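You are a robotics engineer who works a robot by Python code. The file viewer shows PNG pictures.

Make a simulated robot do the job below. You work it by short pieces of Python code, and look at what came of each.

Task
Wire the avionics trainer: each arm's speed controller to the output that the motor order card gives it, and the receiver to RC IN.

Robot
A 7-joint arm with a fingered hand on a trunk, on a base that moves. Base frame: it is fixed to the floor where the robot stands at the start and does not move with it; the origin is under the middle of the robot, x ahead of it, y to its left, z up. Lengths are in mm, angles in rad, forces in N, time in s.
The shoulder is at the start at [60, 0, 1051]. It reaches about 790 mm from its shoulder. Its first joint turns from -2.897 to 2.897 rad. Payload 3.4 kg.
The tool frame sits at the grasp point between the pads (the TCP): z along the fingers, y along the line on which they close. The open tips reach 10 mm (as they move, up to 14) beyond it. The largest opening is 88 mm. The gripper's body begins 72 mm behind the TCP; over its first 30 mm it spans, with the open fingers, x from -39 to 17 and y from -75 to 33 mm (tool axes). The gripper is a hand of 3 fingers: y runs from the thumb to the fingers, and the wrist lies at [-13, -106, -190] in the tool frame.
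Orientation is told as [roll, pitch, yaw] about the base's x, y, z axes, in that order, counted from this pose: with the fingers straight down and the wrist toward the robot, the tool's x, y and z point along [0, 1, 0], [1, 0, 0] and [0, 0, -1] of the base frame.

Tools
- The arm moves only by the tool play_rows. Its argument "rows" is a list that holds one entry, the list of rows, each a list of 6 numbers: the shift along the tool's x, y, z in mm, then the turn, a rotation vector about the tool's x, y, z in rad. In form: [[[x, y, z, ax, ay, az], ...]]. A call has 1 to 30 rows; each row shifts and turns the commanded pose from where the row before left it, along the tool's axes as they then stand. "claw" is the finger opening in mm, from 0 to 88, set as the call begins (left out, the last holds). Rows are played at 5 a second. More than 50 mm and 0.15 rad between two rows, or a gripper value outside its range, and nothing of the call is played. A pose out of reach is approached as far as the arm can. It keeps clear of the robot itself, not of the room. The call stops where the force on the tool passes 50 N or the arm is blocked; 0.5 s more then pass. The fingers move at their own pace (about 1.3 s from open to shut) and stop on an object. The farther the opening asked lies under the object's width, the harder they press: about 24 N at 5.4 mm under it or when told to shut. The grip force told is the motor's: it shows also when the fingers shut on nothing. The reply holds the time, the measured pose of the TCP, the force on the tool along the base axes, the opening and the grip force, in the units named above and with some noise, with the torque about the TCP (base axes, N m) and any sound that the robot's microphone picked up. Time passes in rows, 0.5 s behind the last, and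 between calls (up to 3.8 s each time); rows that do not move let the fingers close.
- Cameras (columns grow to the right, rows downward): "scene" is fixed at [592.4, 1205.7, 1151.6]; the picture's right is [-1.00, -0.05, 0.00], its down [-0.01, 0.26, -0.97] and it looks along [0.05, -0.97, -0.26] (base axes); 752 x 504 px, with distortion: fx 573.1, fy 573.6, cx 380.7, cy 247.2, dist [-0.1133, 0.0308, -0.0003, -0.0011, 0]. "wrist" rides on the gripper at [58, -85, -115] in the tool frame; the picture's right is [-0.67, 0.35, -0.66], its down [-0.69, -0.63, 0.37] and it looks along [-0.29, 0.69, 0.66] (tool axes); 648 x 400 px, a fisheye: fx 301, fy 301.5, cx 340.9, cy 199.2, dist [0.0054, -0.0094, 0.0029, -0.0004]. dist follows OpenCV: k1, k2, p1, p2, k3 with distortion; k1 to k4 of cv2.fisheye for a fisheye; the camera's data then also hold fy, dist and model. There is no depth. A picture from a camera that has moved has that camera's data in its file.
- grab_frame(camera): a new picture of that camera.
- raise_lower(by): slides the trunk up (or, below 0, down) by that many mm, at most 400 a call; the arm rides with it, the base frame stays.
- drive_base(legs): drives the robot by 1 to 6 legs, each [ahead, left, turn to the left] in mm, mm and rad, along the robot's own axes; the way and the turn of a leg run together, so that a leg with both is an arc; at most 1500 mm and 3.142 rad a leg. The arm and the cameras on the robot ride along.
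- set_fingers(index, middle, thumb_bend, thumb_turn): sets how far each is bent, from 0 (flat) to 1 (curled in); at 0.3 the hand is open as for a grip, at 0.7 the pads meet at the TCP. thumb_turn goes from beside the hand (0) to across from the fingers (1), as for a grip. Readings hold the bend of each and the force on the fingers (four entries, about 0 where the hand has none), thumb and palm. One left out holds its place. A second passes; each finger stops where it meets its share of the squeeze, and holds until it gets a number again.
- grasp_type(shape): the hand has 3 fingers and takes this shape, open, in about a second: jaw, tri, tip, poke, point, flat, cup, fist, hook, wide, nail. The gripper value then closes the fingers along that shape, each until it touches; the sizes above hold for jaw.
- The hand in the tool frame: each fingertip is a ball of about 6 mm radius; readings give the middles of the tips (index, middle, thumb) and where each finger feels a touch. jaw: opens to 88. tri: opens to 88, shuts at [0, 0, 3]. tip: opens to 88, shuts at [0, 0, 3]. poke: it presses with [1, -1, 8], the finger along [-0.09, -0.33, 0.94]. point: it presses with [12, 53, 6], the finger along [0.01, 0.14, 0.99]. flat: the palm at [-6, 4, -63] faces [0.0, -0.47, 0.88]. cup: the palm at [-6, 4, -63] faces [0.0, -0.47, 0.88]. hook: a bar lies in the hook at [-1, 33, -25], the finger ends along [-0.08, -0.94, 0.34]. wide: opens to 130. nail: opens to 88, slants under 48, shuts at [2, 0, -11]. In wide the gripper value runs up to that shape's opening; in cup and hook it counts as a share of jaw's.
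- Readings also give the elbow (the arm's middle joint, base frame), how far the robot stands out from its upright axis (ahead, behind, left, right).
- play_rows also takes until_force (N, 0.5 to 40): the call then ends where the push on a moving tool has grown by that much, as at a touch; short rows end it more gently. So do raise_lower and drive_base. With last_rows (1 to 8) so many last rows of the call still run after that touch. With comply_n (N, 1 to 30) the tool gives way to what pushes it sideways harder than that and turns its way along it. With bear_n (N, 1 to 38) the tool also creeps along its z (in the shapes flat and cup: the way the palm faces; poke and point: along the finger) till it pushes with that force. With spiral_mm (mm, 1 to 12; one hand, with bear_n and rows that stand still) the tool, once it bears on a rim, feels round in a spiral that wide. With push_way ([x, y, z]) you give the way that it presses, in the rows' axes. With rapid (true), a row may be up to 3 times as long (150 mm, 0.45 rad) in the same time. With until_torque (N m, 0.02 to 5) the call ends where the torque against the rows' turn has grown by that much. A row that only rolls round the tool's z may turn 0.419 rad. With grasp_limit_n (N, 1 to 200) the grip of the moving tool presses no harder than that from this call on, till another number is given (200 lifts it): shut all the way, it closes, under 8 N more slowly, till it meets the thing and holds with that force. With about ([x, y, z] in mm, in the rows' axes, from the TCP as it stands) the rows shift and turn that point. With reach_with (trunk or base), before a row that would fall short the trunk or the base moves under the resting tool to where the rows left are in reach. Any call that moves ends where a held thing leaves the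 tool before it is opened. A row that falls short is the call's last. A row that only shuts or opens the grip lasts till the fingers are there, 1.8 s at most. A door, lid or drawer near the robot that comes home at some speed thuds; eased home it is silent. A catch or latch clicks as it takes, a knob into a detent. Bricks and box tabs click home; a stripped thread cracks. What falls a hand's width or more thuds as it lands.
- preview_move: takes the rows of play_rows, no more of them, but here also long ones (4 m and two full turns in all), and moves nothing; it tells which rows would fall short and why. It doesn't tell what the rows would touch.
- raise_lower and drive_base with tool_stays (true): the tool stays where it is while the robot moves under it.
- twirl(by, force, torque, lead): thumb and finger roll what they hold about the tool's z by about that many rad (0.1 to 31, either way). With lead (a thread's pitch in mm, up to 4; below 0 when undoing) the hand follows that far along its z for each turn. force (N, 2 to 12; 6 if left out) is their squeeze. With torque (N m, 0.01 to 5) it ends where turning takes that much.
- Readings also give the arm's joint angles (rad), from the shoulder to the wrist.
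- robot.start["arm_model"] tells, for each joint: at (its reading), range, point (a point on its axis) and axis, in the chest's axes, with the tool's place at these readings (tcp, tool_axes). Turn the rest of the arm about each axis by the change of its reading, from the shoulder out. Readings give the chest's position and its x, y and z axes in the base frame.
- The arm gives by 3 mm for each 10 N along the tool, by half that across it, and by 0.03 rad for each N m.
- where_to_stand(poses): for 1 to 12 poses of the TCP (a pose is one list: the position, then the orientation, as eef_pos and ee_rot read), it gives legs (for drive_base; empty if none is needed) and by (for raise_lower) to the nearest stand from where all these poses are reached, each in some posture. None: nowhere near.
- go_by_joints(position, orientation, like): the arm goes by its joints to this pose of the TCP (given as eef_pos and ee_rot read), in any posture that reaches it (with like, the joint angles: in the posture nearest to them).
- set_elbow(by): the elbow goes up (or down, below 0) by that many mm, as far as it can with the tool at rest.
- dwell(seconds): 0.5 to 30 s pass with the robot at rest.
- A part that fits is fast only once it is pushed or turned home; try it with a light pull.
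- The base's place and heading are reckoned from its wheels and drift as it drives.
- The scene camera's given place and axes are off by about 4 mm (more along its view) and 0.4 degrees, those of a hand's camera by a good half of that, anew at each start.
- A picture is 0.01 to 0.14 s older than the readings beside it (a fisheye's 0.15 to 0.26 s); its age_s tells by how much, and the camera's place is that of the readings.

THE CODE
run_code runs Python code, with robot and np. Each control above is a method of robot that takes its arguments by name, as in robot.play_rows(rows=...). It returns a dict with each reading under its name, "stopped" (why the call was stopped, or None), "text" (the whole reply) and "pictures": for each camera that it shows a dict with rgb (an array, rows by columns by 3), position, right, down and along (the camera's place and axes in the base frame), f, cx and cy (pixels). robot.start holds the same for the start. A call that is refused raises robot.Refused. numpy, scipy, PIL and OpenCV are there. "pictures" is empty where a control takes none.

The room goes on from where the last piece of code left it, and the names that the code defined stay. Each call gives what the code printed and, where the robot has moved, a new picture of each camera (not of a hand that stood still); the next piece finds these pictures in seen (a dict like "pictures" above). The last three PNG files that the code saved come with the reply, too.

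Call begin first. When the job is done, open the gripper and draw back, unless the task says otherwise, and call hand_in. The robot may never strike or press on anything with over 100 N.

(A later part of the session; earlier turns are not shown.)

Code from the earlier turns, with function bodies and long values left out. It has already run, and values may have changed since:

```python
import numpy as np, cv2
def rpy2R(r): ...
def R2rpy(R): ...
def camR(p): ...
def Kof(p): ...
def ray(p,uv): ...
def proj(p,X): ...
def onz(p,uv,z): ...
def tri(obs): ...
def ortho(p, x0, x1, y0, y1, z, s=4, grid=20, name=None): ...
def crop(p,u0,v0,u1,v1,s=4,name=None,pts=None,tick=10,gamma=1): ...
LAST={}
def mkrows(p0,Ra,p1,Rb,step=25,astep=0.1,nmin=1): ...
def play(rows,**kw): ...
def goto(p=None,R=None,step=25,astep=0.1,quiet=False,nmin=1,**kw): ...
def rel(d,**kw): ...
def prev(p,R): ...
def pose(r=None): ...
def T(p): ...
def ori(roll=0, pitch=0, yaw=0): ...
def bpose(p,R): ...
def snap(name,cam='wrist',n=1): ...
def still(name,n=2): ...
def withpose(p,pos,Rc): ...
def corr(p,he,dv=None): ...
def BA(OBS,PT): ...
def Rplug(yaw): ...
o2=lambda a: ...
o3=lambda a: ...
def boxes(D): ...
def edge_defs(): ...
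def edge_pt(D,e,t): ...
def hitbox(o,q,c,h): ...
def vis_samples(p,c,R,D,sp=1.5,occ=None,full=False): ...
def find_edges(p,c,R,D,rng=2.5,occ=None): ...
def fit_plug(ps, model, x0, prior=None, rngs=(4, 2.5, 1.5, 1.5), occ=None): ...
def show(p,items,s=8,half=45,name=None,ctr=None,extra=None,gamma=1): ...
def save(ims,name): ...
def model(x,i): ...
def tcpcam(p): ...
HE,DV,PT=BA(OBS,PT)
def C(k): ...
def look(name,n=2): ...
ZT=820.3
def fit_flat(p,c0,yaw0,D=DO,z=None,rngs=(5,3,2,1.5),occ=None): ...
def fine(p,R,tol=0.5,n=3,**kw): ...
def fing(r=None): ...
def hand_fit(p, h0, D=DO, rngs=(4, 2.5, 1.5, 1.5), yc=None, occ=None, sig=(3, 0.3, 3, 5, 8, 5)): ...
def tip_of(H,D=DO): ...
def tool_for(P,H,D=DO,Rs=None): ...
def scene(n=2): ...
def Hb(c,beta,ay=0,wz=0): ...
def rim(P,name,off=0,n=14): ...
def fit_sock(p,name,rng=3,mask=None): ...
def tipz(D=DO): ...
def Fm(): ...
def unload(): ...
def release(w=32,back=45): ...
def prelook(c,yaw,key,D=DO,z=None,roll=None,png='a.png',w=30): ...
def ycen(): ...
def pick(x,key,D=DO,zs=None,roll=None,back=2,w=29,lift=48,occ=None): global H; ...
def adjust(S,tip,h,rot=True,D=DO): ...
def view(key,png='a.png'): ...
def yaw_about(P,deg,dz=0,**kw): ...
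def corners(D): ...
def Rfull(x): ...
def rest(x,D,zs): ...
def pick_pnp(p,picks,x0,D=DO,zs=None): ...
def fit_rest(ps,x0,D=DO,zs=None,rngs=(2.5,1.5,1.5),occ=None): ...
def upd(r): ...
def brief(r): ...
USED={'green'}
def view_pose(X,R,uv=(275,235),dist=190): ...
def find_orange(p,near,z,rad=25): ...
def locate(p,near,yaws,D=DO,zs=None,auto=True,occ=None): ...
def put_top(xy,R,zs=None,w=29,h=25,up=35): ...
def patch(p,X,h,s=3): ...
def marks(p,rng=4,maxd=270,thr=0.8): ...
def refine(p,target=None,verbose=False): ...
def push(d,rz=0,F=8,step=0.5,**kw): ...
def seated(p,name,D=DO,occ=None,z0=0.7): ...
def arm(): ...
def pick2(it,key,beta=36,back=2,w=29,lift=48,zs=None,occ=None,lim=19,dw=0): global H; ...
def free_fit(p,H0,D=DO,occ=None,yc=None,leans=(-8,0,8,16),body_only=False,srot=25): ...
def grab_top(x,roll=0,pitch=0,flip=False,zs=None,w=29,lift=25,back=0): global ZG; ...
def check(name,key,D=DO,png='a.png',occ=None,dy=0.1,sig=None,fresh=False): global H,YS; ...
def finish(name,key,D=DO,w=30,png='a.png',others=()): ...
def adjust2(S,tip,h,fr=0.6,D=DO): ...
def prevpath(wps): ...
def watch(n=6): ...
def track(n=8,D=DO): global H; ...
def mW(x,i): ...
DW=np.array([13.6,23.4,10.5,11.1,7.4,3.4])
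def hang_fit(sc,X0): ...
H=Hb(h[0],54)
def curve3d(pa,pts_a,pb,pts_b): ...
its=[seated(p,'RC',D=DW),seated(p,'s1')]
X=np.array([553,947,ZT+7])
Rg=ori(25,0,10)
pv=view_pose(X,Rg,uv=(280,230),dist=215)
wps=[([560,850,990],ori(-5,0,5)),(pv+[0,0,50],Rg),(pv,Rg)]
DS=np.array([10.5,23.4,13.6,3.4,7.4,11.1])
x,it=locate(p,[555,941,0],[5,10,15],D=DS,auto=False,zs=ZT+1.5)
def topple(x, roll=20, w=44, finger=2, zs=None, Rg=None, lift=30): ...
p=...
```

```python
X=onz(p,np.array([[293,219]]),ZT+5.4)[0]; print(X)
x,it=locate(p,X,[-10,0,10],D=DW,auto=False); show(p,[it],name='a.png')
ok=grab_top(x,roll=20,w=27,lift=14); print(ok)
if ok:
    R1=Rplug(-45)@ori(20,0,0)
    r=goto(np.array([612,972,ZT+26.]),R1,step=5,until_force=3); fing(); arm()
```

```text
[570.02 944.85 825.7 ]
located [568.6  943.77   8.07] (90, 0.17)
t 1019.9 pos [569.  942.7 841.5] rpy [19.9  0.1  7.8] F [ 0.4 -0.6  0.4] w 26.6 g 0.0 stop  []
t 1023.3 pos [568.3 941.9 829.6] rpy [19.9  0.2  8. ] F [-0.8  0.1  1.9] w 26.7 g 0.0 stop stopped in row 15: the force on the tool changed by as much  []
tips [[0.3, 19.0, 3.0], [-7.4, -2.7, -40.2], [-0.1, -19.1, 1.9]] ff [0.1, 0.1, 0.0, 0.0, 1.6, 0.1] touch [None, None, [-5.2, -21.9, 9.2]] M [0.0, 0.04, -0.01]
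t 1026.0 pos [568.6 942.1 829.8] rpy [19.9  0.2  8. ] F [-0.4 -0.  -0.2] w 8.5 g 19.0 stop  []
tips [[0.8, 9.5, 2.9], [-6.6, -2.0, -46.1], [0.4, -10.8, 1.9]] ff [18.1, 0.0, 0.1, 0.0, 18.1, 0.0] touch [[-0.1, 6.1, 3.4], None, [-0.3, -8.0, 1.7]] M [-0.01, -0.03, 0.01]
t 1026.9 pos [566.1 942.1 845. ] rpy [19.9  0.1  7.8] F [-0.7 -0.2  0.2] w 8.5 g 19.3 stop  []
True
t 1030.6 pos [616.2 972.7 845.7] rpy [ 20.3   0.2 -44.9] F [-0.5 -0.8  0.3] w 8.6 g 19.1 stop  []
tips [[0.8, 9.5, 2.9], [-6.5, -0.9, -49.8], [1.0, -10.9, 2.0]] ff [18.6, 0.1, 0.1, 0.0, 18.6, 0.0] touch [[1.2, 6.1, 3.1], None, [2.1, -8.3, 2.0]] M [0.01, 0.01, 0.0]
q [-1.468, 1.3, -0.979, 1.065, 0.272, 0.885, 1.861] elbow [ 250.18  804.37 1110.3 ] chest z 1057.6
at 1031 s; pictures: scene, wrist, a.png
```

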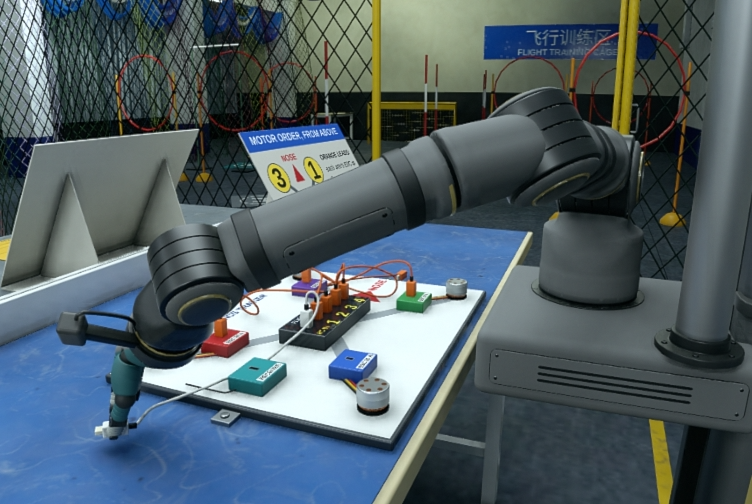

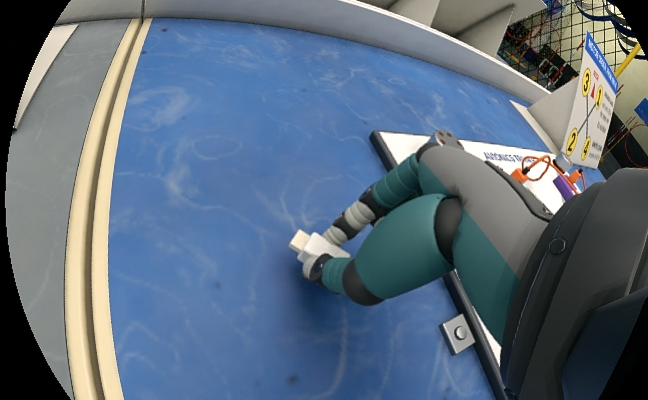

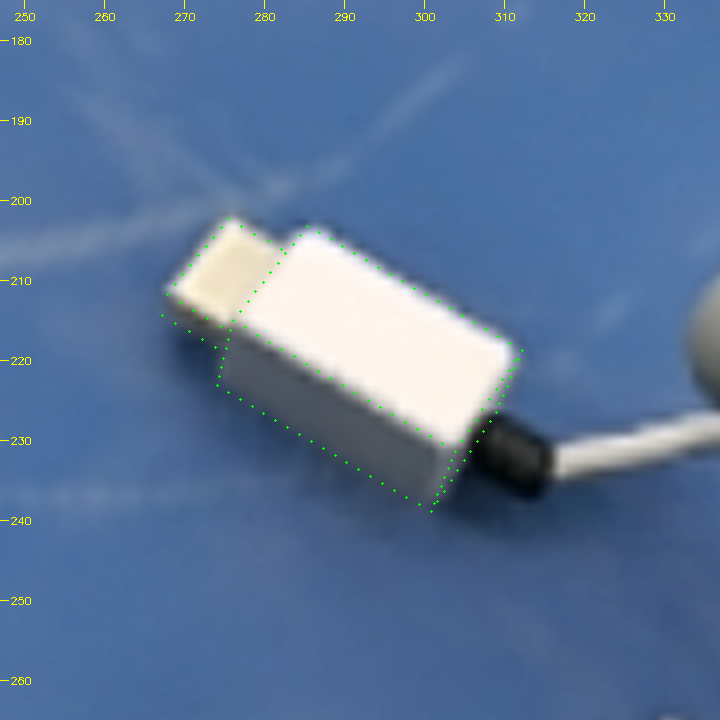

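```python
put_top([617,975],R1,w=27,h=12,up=40)
r=robot.set_elbow(by=100); upd(r); arm()
X=np.array([617,975,ZT+5.4]); Rg=ori(53,0,-42); pv=view_pose(X,Rg,uv=(305,245),dist=195); print(pv)
prevpath([(pv+[0,0,20],Rg),(pv,Rg),(X,Rg)])
r=goto(pv+[0,0,20],Rg,step=12); arm()
r=goto(pv,Rg,step=8,until_force=4); arm()
p=look('wa3'); x,it=locate(p,X,[-55,-45,-35,-25],D=DW,auto=False); show(p,[it],name='a.png')
```

```text
t 1031.3 pos [616.9 974.1 842.9] rpy [ 20.2   0.  -44.8] F [ 1.   0.1 -0.4] w 8.0 g 19.2 stop  []
t 1034.5 pos [616.5 973.5 831.2] rpy [ 19.8   0.2 -45. ] F [0.3 0.2 0.4] w 8.0 g 18.7 stop stopped in row 8: the force on the tool changed by as much a []
t 1036.7 pos [616.4 973.6 830.8] rpy [ 19.8   0.2 -45. ] F [ 0.4  0.3 -0.3] w 26.3 g 0.1 stop  []
t 1038.4 pos [614.9 973.  870.1] rpy [ 19.8   0.2 -45. ] F [0.  0.3 0.1] w 25.8 g 0.1 stop  []
q [-1.229, 1.07, -0.447, 1.045, -0.386, 0.956, 2.129] elbow [ 292.43  777.68 1157.4 ] chest z 1057.3
[583.69 967.27 847.95]
4 every row is in reach
fingertips at the last pose, as now bent (base frame): [[898.0, 726.0, 824.0], [853.0, 726.0, 844.0], [877.0, 760.0, 825.0]]
t 1041.7 pos [584.6 967.4 870. ] rpy [ 53.   -0.2 -41.8] F [-0.3 -0.1 -0.4] w 25.8 g 0.0 stop  []
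q [-1.868, 1.253, -1.051, 1.71, -0.419, 0.199, 2.957] elbow [ 151.19  805.96 1124.7 ] chest z 1057.1
t 1043.0 pos [584.3 969.3 847.5] rpy [ 53.1  -0.1 -42.2] F [-0.7  0.1  0.5] w 25.8 g 0.0 stop  []
q [-1.871, 1.347, -1.052, 1.676, -0.288, 0.188, 2.916] elbow [ 147.35  810.09 1102.9 ] chest z 1061.0
located [616.69 972.14 -40.19] (96, 0.21)
at 1044 s; pictures: scene, wrist, a.png
```

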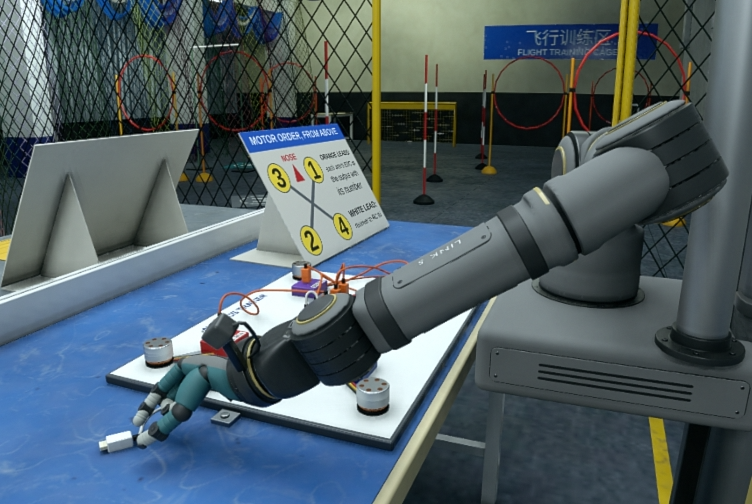

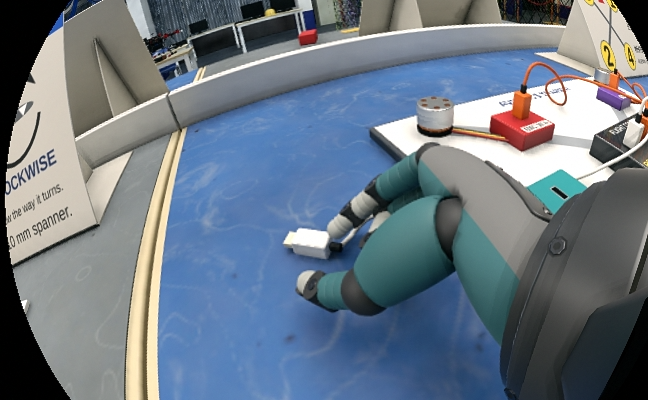

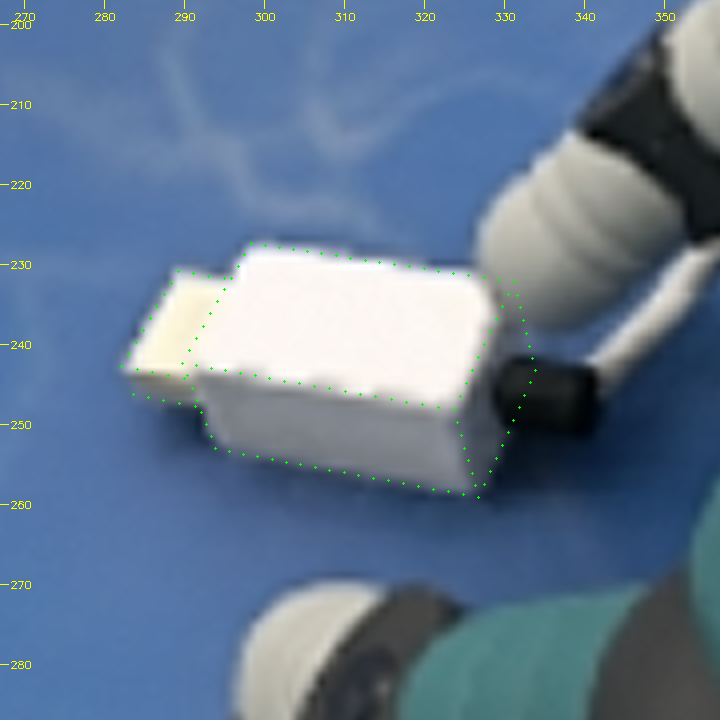

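```python
rel([0,0,15],step=8)
r=robot.set_elbow(by=130); upd(r); brief(r); arm()
r=goto(pv,Rg,step=8,until_force=4); arm()
p=look('wa4'); x,it=locate(p,x,[-40],D=DW,auto=False)
ok=pick2(it,'wap',beta=36,w=27,back=1.5,lim=17); print(ok); arm()
```

```text
t 1044.5 pos [582.6 969.8 861. ] rpy [ 53.1   0.  -42.2] F [ 0.2 -0.8 -0.2] w 25.8 g 0.0 stop  []
t 1045.3 pos [582.8 969.6 861. ] rpy [ 53.1  -0.1 -42.4] F [ 1.5 -0.  -0.3] w 25.8 g 0.0 stop  ['out of reach, approached as far as the arm can: row 1']
q [-1.874, 1.29, -1.058, 1.696, -0.326, 0.202, 2.906] elbow [ 145.7   807.67 1116.5 ] chest z 1058.0
t 1046.5 pos [584.5 966.1 849.5] rpy [ 53.2   0.  -41.8] F [ 0.5 -0.   0.2] w 25.8 g 0.1 stop  []
q [-1.876, 1.333, -1.059, 1.702, -0.312, 0.168, 2.927] elbow [ 146.2   806.46 1105.  ] chest z 1058.0
located [616.72 972.48 -40.28] (97, 0.18)
grasp pose [614.64 969.41 828.6 ] [ 54.     0.   -40.28]
t 1050.8 pos [613.2 968.7 839.4] rpy [ 54.3   0.1 -39.9] F [ 0.2 -0.3  0.2] w 25.8 g 0.1 stop  []
q [-1.794, 1.428, -1.087, 1.616, -0.091, 0.096, 2.74] elbow [ 168.23  813.73 1078.8 ] chest z 1058.7
t 1054.4 pos [614.3 971.1 829.1] rpy [ 54.    0.2 -40.4] F [0.2 0.8 0.3] w 29.7 g 0.0 stop stopped in row 15: the force on the tool changed by as much  []
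tips [[0.5, 19.6, 2.7], [-7.1, -3.1, -38.8], [1.1, -20.1, 1.2]] ff [0.1, 0.0, 0.0, 0.0, 0.6, 0.0] touch [None, None, [-3.3, -21.3, 9.2]] M [0.02, 0.03, 0.03]
t 1057.3 pos [616.2 970.  830.2] rpy [ 53.9   0.1 -40.5] F [-0.8 -0.6  0.7] w 4.2 g 8.1 stop  []
tips [[-0.1, 10.9, 4.4], [-7.5, -2.8, -45.3], [-0.2, -11.1, 3.7]] ff [9.2, 0.0, 0.1, 0.0, 9.3, 0.0] touch [[-0.2, 7.2, 4.7], None, [0.5, -7.2, 2.9]] M [0.0, 0.0, 0.01]
t 1059.1 pos [616.  969.4 877.3] rpy [ 53.9   0.1 -40.5] F [ 0.2 -0.3  0.7] w 4.2 g 8.0 stop  []
tips [[-0.1, 10.9, 4.4], [-6.6, -2.7, -49.6], [-0.2, -11.1, 3.7]] ff [8.9, 0.1, 0.1, 0.0, 8.9, 0.0] touch [[0.0, 6.5, 3.6], None, [-0.4, -7.2, 2.9]] M [0.03, -0.02, 0.02]
hand fit [-1.6   0.   -2.13 -0.06 -0.74  0.25] (53, 0.17) c [-1.6  -0.05  1.87] beta 35.3 a_y 0.2 w [-0.  1. -0.] tip [ 9.43  0.02 17.46]
True
q [-1.796, 1.297, -1.098, 1.651, -0.117, 0.129, 2.649] elbow [ 169.16  809.19 1112.8 ] chest z 1058.7
at 1060 s; pictures: scene, wrist, a.png
```

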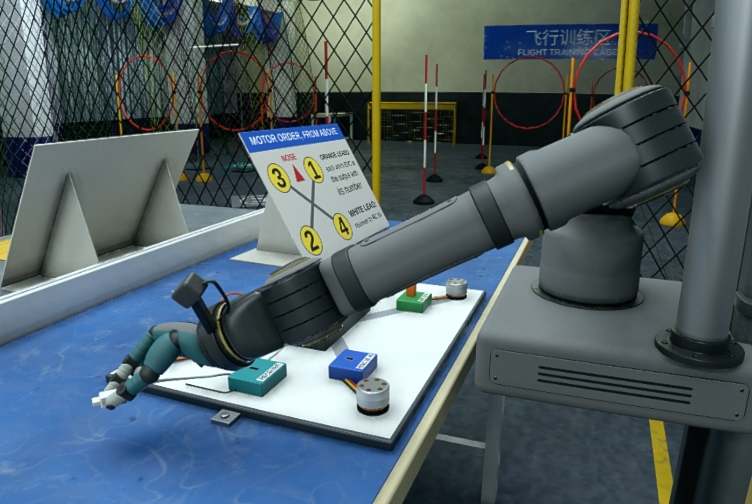

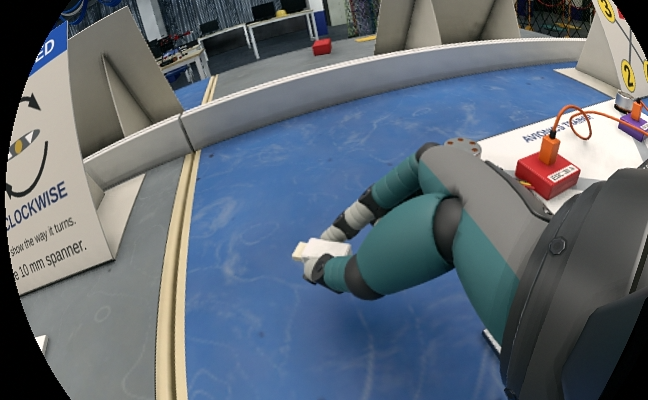

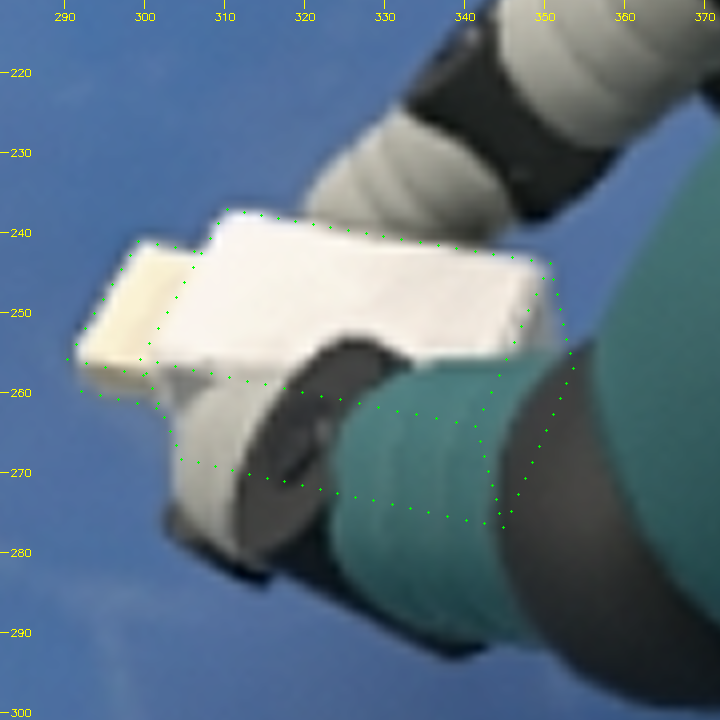

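```python
pt,Rt=tool_for(PT['recv']+[0,0,16],H,D=DW)
wps=[([600,930,915],ori(28,0,-18)),([570,870,930],ori(-10,0,-4)),(pt+[0,5,25],Rt)]
prevpath(wps+[(pt,Rt),(pt-[0,0,25],Rt)])
for i,(p_,R_) in enumerate(wps):
    r=goto(np.array(p_,float),R_,step=12); arm()
    if r['stopped']: break
    if i==1:
        r=robot.set_elbow(by=90); upd(r); brief(r); arm()
fing()
```

```text
8 every row is in reach
fingertips at the last pose, as now bent (base frame): [[783.0, 615.0, 859.0], [779.0, 643.0, 906.0], [763.0, 623.0, 860.0]]
t 1061.6 pos [599.6 930.3 914.9] rpy [ 27.7  -0.1 -18.1] F [ 0.4  0.2 -1. ] w 4.2 g 7.5 stop  []
q [-1.382, 0.654, -0.642, 1.758, -0.515, 0.232, 1.902] elbow [ 248.17  723.08 1248.9 ] chest z 1058.7
t 1063.7 pos [571.  869.2 929.9] rpy [-10.1   0.2  -4.1] F [-0.6 -0.4  0.7] w 4.2 g 7.3 stop  []
q [-1.258, 0.578, -0.45, 1.628, -0.534, 0.787, 1.248] elbow [ 258.14  708.32 1260.5 ] chest z 1059.1
t 1064.7 pos [570.7 869.4 929.8] rpy [-10.1   0.1  -4.2] F [ 0.7 -0.8  0.2] w 4.2 g 7.6 stop  ['out of reach, approached as far as the arm can: row 1']
q [-1.005, 0.538, -0.124, 1.627, -0.756, 0.862, 1.379] elbow [ 285.53  690.   1262.9 ] chest z 1058.7
t 1066.2 pos [547.7 832.3 913.1] rpy [-35.    0.2  -0.5] F [-0.4 -0.3 -0.1] w 4.2 g 7.9 stop  []
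q [-1.101, 0.672, -0.14, 1.571, -0.859, 1.152, 1.239] elbow [ 284.49  719.17 1241.3 ] chest z 1058.7
tips [[0.3, 9.6, 3.7], [-6.6, -2.7, -49.6], [-0.2, -11.1, 3.7]] ff [8.8, 0.1, 0.0, 0.0, 8.7, 0.0] touch [[0.3, 6.7, 4.6], None, [0.1, -7.1, 2.8]] M [-0.01, 0.03, 0.01]
at 1066 s; pictures: scene, wrist
```

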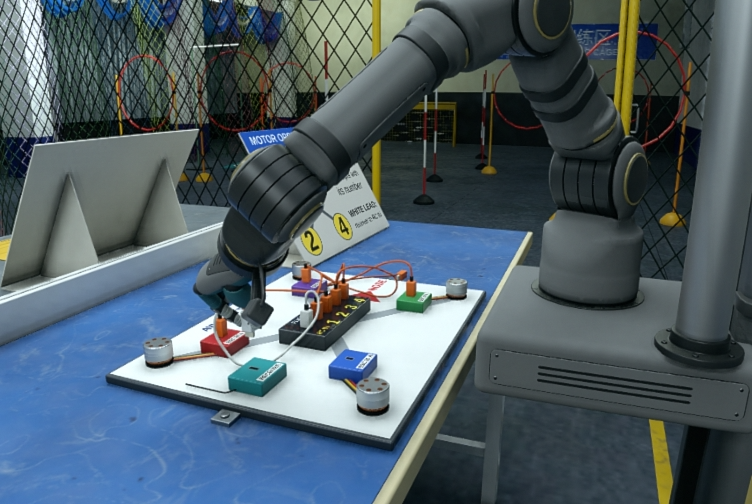

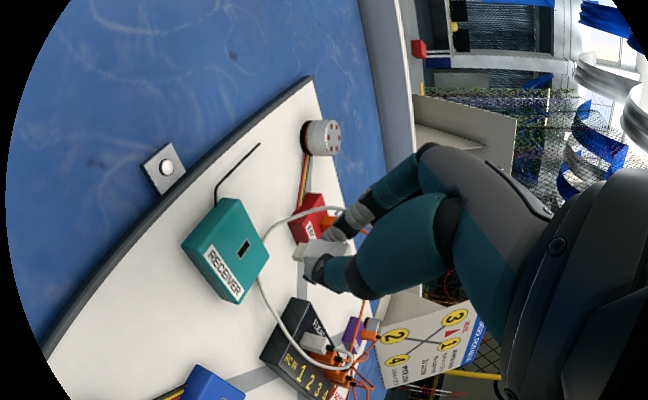

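```python
r=goto(pt,Rt,step=6,until_force=4)
S,tip=check('recv','wr1',D=DW,fresh=True,png='a.png')
adjust2(S,tip,5,0.7,D=DW)
S,tip=check('recv','wr2',D=DW,png='b.png'); fing()
```

```text
t 1067.9 pos [550.1 827.5 886. ] rpy [-35.    0.3  -0.4] F [-0.5  0.5 -0.5] w 4.2 g 7.9 stop  []
refine marks 2 d [-0.73  0.25 -0.52] [-0.   -0.   -0.01]
hand fit [ 0.26  0.    0.62 -0.03 -3.3   4.31] (50, 0.29) c [-1.39  0.03  2.6 ] beta 31.9 a_y 2.4 w [-0.07  1.   -0.  ] tip [ 8.68  0.84 18.81]
yc 0.03 TIP-SOCKET [ 0.06  0.3  14.77] CENTRE [-0.72  1.56] rot err [-3.72 -2.43 -3.12]
t 1070.3 pos [550.5 826.4 875.5] rpy [-32.8   1.7   1.5] F [0.1 0.3 0.2] w 4.2 g 8.0 stop  []
refine marks 2 d [-1.22 -0.15  0.  ] [-0.01 -0.   -0.  ]
hand fit [-0.05  0.   -0.23 -0.07 -0.    3.  ] (48, 0.38) c [-1.48  0.09  2.45] beta 31.8 a_y 1.6 w [-0.05  1.   -0.  ] tip [ 8.59  0.64 18.67]
yc 0.09 TIP-SOCKET [ 0.59 -1.43  4.68] CENTRE [ 0.61 -1.15] rot err [-0.83  0.05 -0.16]
tips [[0.3, 9.6, 3.7], [-6.6, -2.7, -49.6], [-0.2, -11.1, 3.7]] ff [8.7, 0.0, 0.0, 0.0, 8.9, 0.0] touch [[0.5, 7.7, 3.8], None, [-0.3, -7.0, 3.3]] M [0.0, 0.01, 0.01]
at 1072 s; pictures: scene, wrist, a.png, b.png
```

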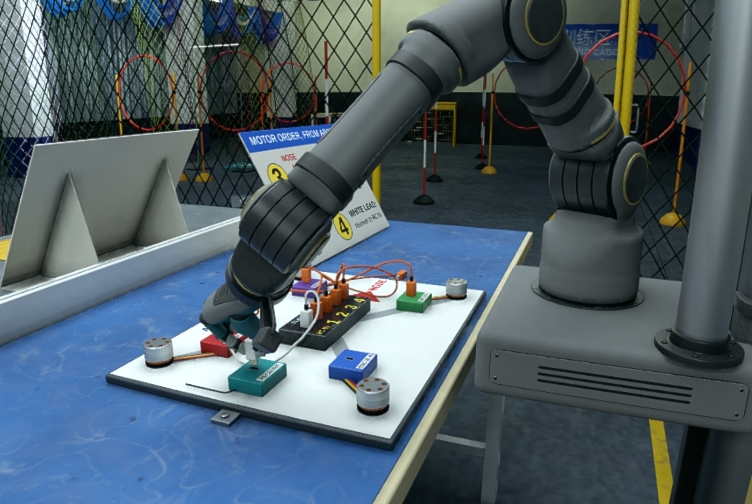

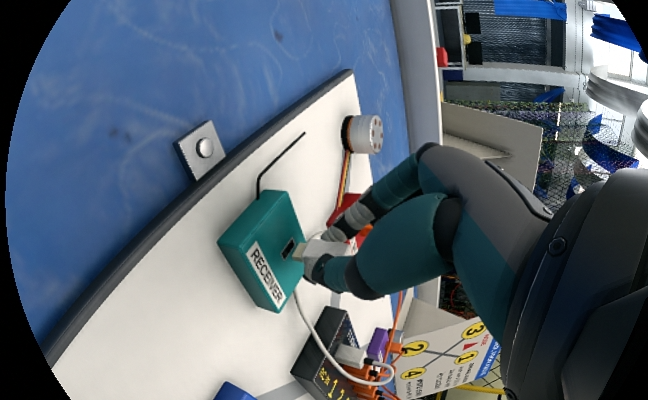

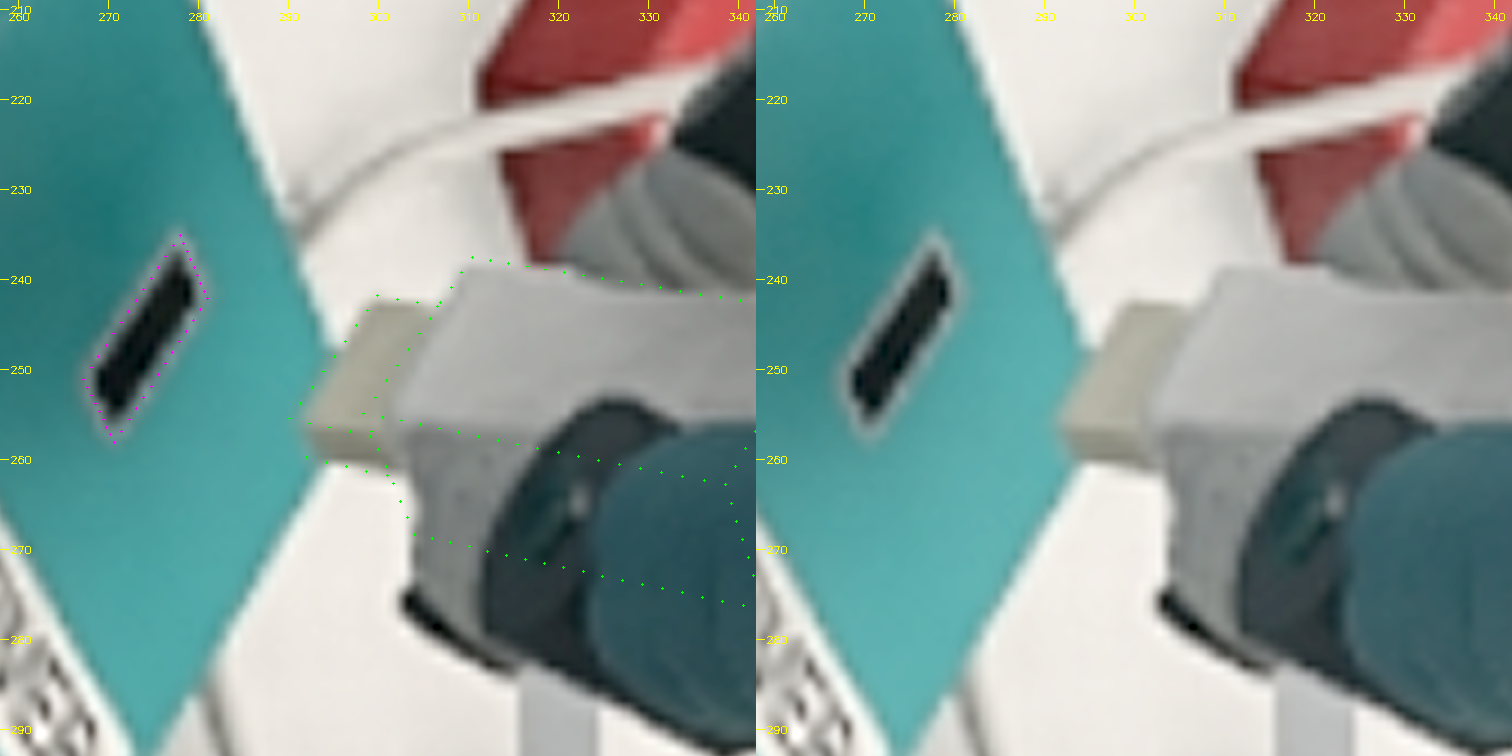

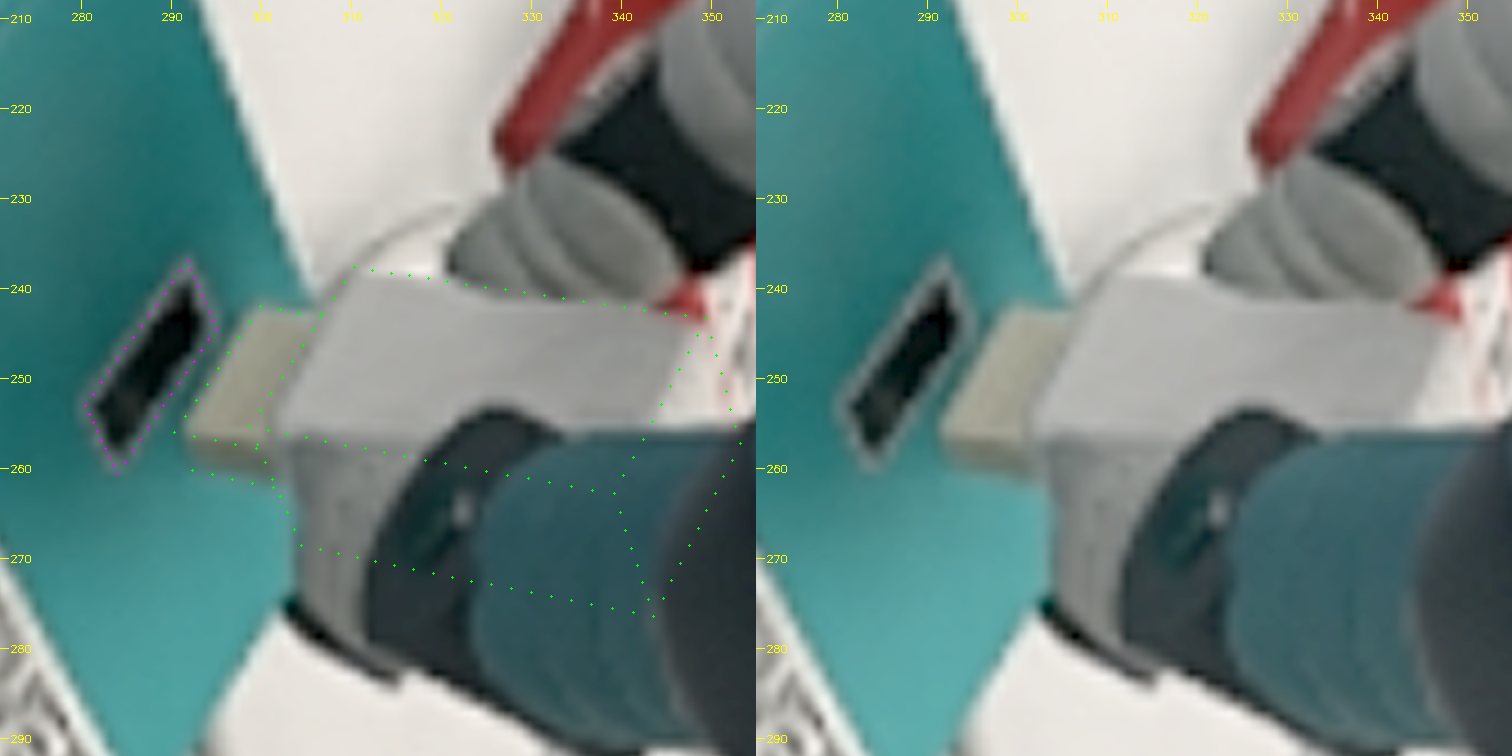

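```python
d=S+[0,0,2.0]-tip; push(d*[0.9,0.9,1],F=4,step=1)
S,tip=check('recv','wr3',D=DW,png='a.png')
```

```text
t 1073.1 pos [550.1 828.  873.3] rpy [-32.7   1.7   1.5] F [ 0.1 -0.3 -0.8] w 4.2 g 8.0 stop  []
tips [[0.3, 9.6, 3.7], [-6.6, -2.7, -49.6], [-0.2, -11.1, 3.7]] ff [8.8, 0.1, 0.1, 0.0, 8.8, 0.0] touch [[0.1, 7.1, 3.9], None, [0.2, -7.9, 2.7]] M [0.02, -0.03, -0.02]
refine marks 1 d [-1.96 -0.4  -0.11] [-0.    0.01  0.01]
hand fit [-0.65 -0.   -0.88  0.15  6.27 -1.5 ] (44, 0.29) c [-2.16  0.12  1.62] beta 38.1 a_y -1.0 w [0.03 1.   0.  ] tip [ 9.62 -0.2  16.65]
yc 0.13 TIP-SOCKET [-1.59  2.08  3.54] CENTRE [-0.65  0.3 ] rot err [5.45 2.68 3.44]
at 1075 s; pictures: scene, wrist, a.png
```

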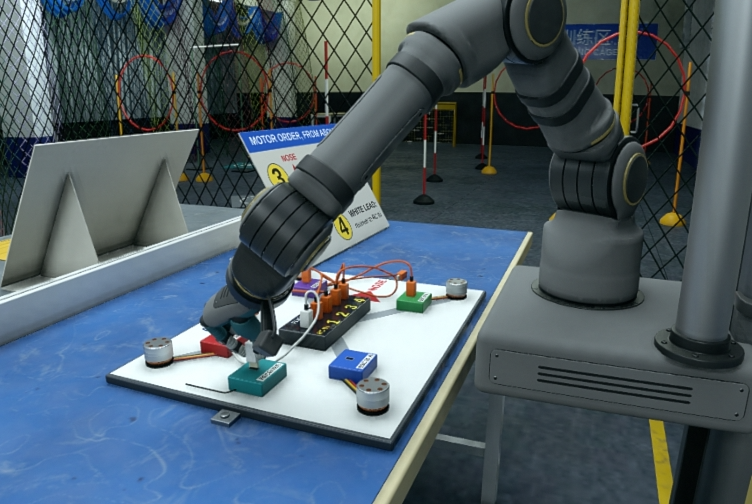

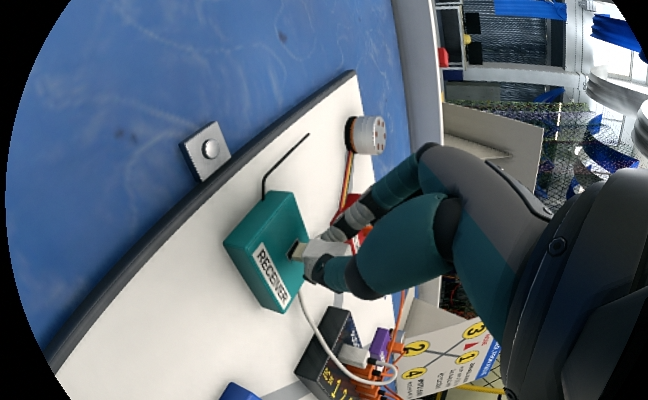

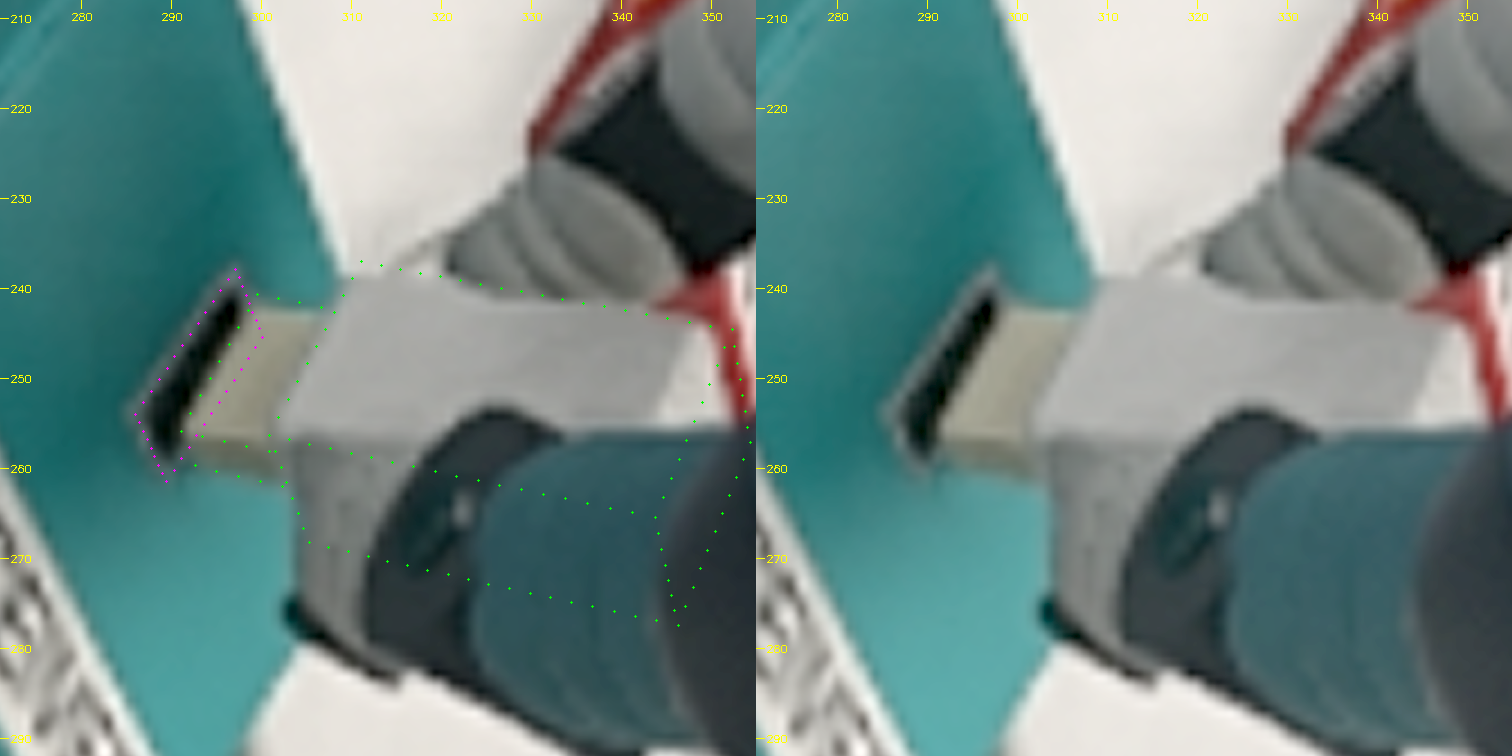

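```python
H=Hb([-1.45,0.1,2.5],32)
push([0.2,0,-8],F=4)
S,tip=check('recv','wr4',D=DW,png='a.png')
```

```text
t 1077.7 pos [549.3 827.7 868.1] rpy [-32.8   1.7   1.5] F [ 0.9 -0.   1.8] w 4.1 g 17.5 stop stopped in row 13: the force on the tool changed by as much  []
tips [[0.3, 9.6, 3.7], [-6.6, -2.7, -49.6], [-0.9, -9.8, 2.6]] ff [18.6, 0.0, 0.0, 0.0, 18.6, 0.1] touch [[-0.4, 8.5, 3.3], None, [-1.4, -6.4, 2.9]] M [-0.02, -0.02, 0.0]
refine marks 0 d [0. 0. 0.] [0. 0. 0.]
hand fit [-0.92  0.   -1.01 -0.17 -2.79  2.16] (45, 0.41) c [-2.48  0.27  1.72] beta 29.2 a_y 1.2 w [-0.04  1.   -0.  ] tip [ 6.83  0.68 18.39]
yc 0.27 TIP-SOCKET [ 0.77 -1.33 -1.43] CENTRE [ 0.9  -0.13] rot err [-3.59  0.4   0.65]
at 1079 s; pictures: scene, wrist, a.png
```

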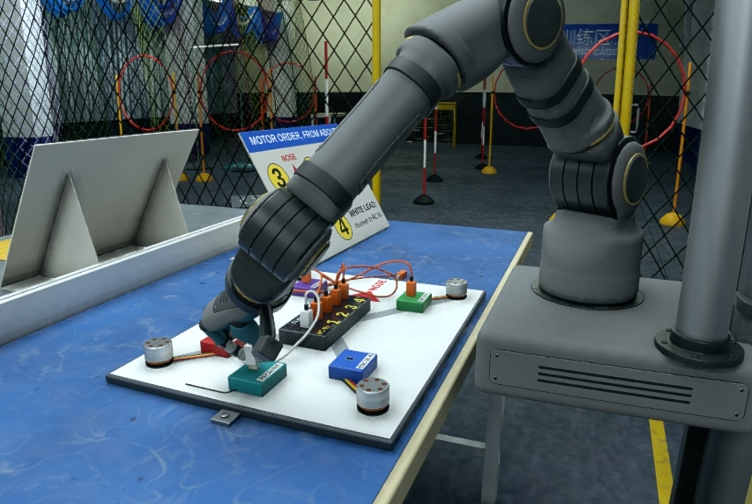

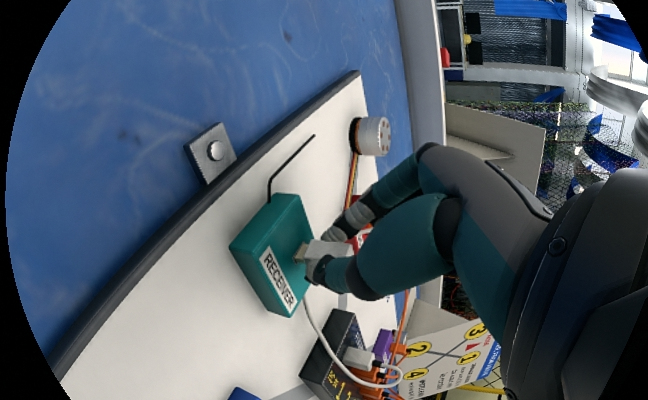

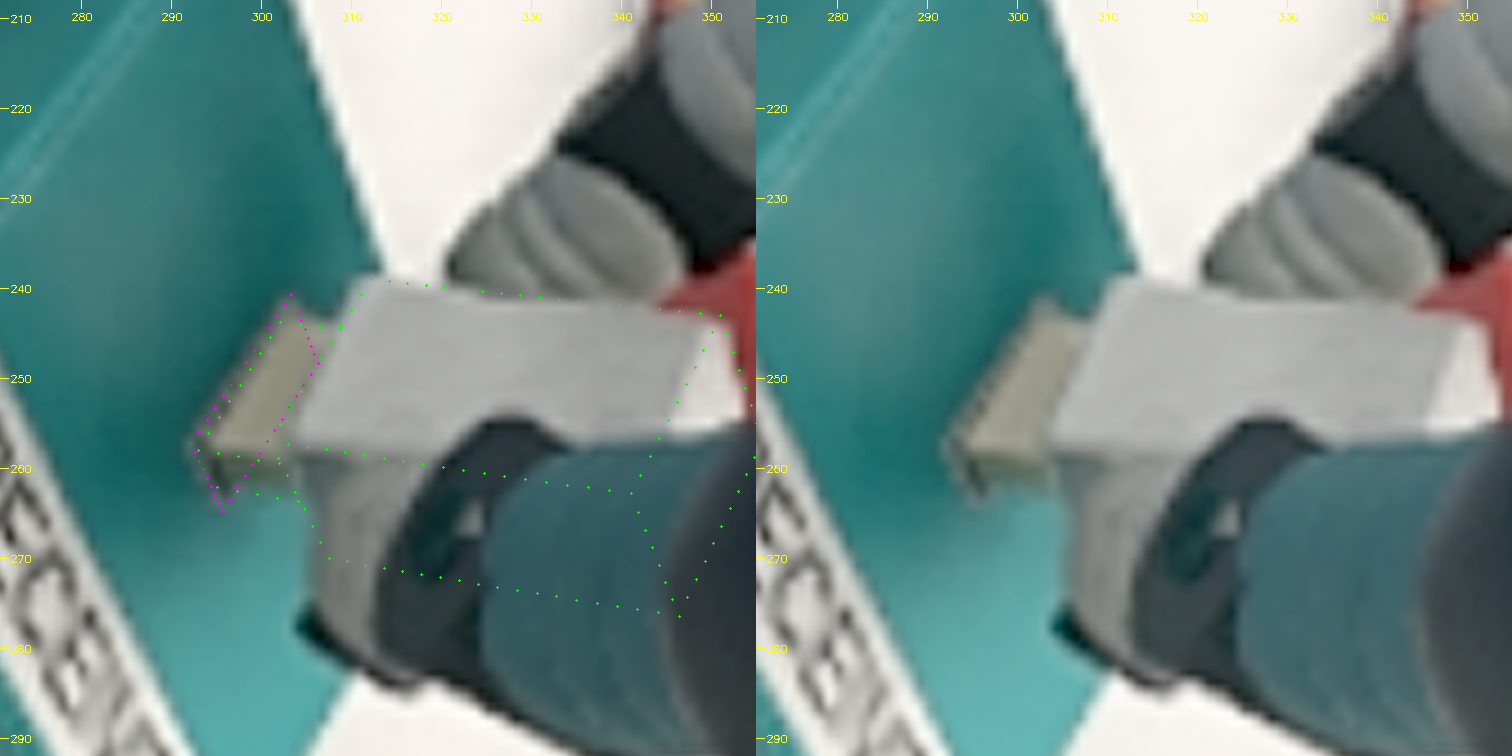

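```python
r=push([-0.3,-1.0,-0.4],F=6,grasp_limit_n=22)
r=push([0,-0.2,-10],F=9)
S,tip=check('recv','wr5',D=DW,png='a.png')
```

```text
t 1080.1 pos [548.2 827.4 870. ] rpy [-32.7   1.7   1.5] F [1.4 0.3 0. ] w 4.6 g 9.5 stop  []
tips [[0.3, 9.6, 3.7], [-6.6, -2.7, -49.6], [-1.0, -9.6, 2.9]] ff [12.0, 0.1, 0.0, 0.0, 11.3, 0.0] touch [[-0.1, 8.1, 4.1], None, [0.0, -6.3, 2.4]] M [0.01, -0.05, 0.01]
t 1083.2 pos [549.7 826.5 868. ] rpy [-32.8   1.7   1.4] F [ 1.4 -0.2  3. ] w 3.7 g 21.9 stop stopped in row 13: the force on the tool changed by as much  []
tips [[0.8, 10.7, 3.6], [-6.6, -2.7, -49.6], [-2.0, -9.5, 2.4]] ff [23.3, 0.0, 0.0, 0.0, 23.3, 0.1] touch [[0.4, 7.7, 3.3], None, [-1.7, -6.3, 2.8]] M [0.02, 0.02, -0.03]
refine marks 0 d [0. 0. 0.] [0. 0. 0.]
hand fit [ 0.28  0.   -1.65 -0.18  2.78  3.9 ] (43, 0.37) c [-2.47  0.66  0.6 ] beta 31.9 a_y 2.1 w [-0.07  1.   -0.  ] tip [ 7.62  1.37 16.8 ]
yc 0.66 TIP-SOCKET [ 0.86 -1.2  -1.05] CENTRE [ 0.72 -0.95] rot err [-0.73 -0.44 -0.91]
at 1085 s; pictures: scene, wrist, a.png
```

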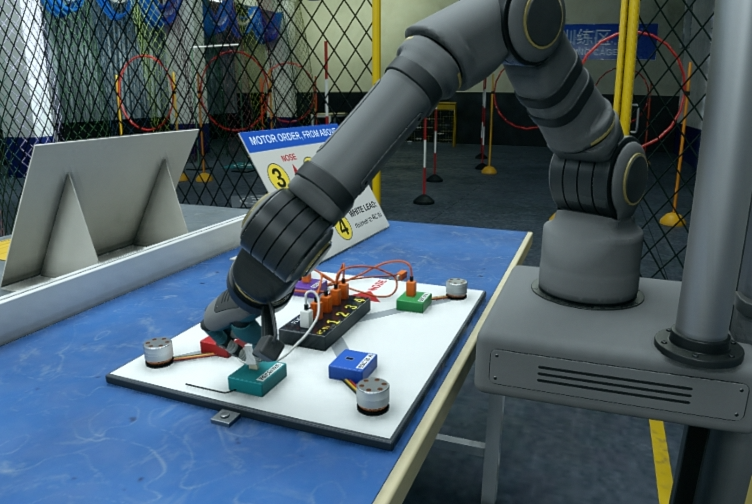

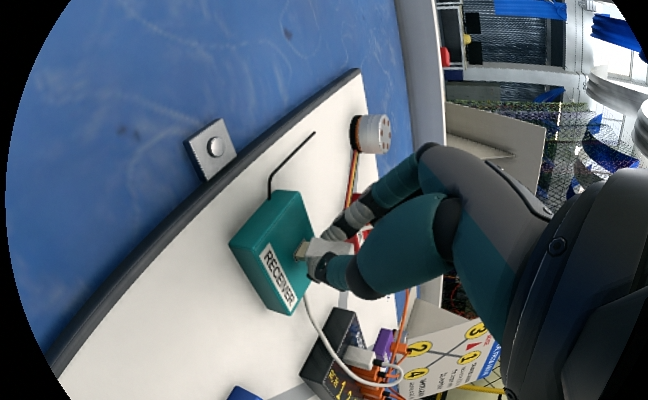

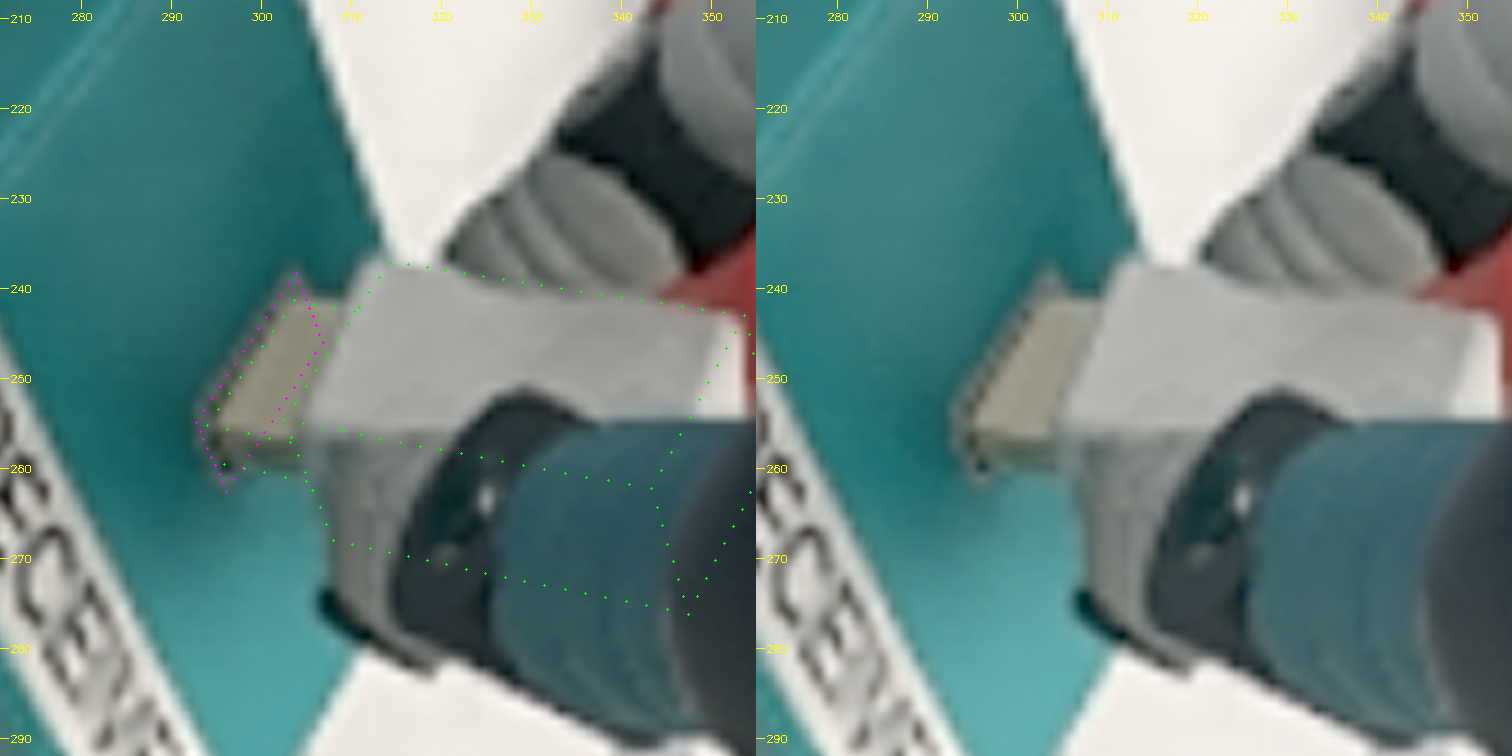

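```python
push([0,0.3,2.5],F=6)
S,tip=check('recv','wr6',D=DW,png='a.png')
```

```text
t 1086.1 pos [549.8 826.4 868.5] rpy [-32.7   1.7   1.5] F [ 0.6 -0.2 -1.1] w 4.5 g 9.7 stop  []
tips [[1.5, 10.7, 3.2], [-6.6, -2.4, -50.6], [0.1, -9.7, 3.2]] ff [11.1, 0.0, 0.0, 0.0, 10.3, 0.0] touch [[1.7, 8.2, 3.6], None, [0.4, -5.9, 3.2]] M [-0.01, -0.05, 0.0]
refine marks 1 d [-0.61 -0.63  0.19] [-0.    0.01  0.01]
hand fit [ 0.54  0.    1.01  0.05  4.95 -3.28] (48, 0.32) c [-1.9   0.62  1.55] beta 36.8 a_y -1.9 w [ 0.06  1.   -0.  ] tip [ 9.54 -0.01 16.83]
yc 0.62 TIP-SOCKET [-0.22  0.27 -0.48] CENTRE [ 1.02 -1.09] rot err [4.23 3.54 5.02]
at 1088 s; pictures: scene, wrist, a.png
```

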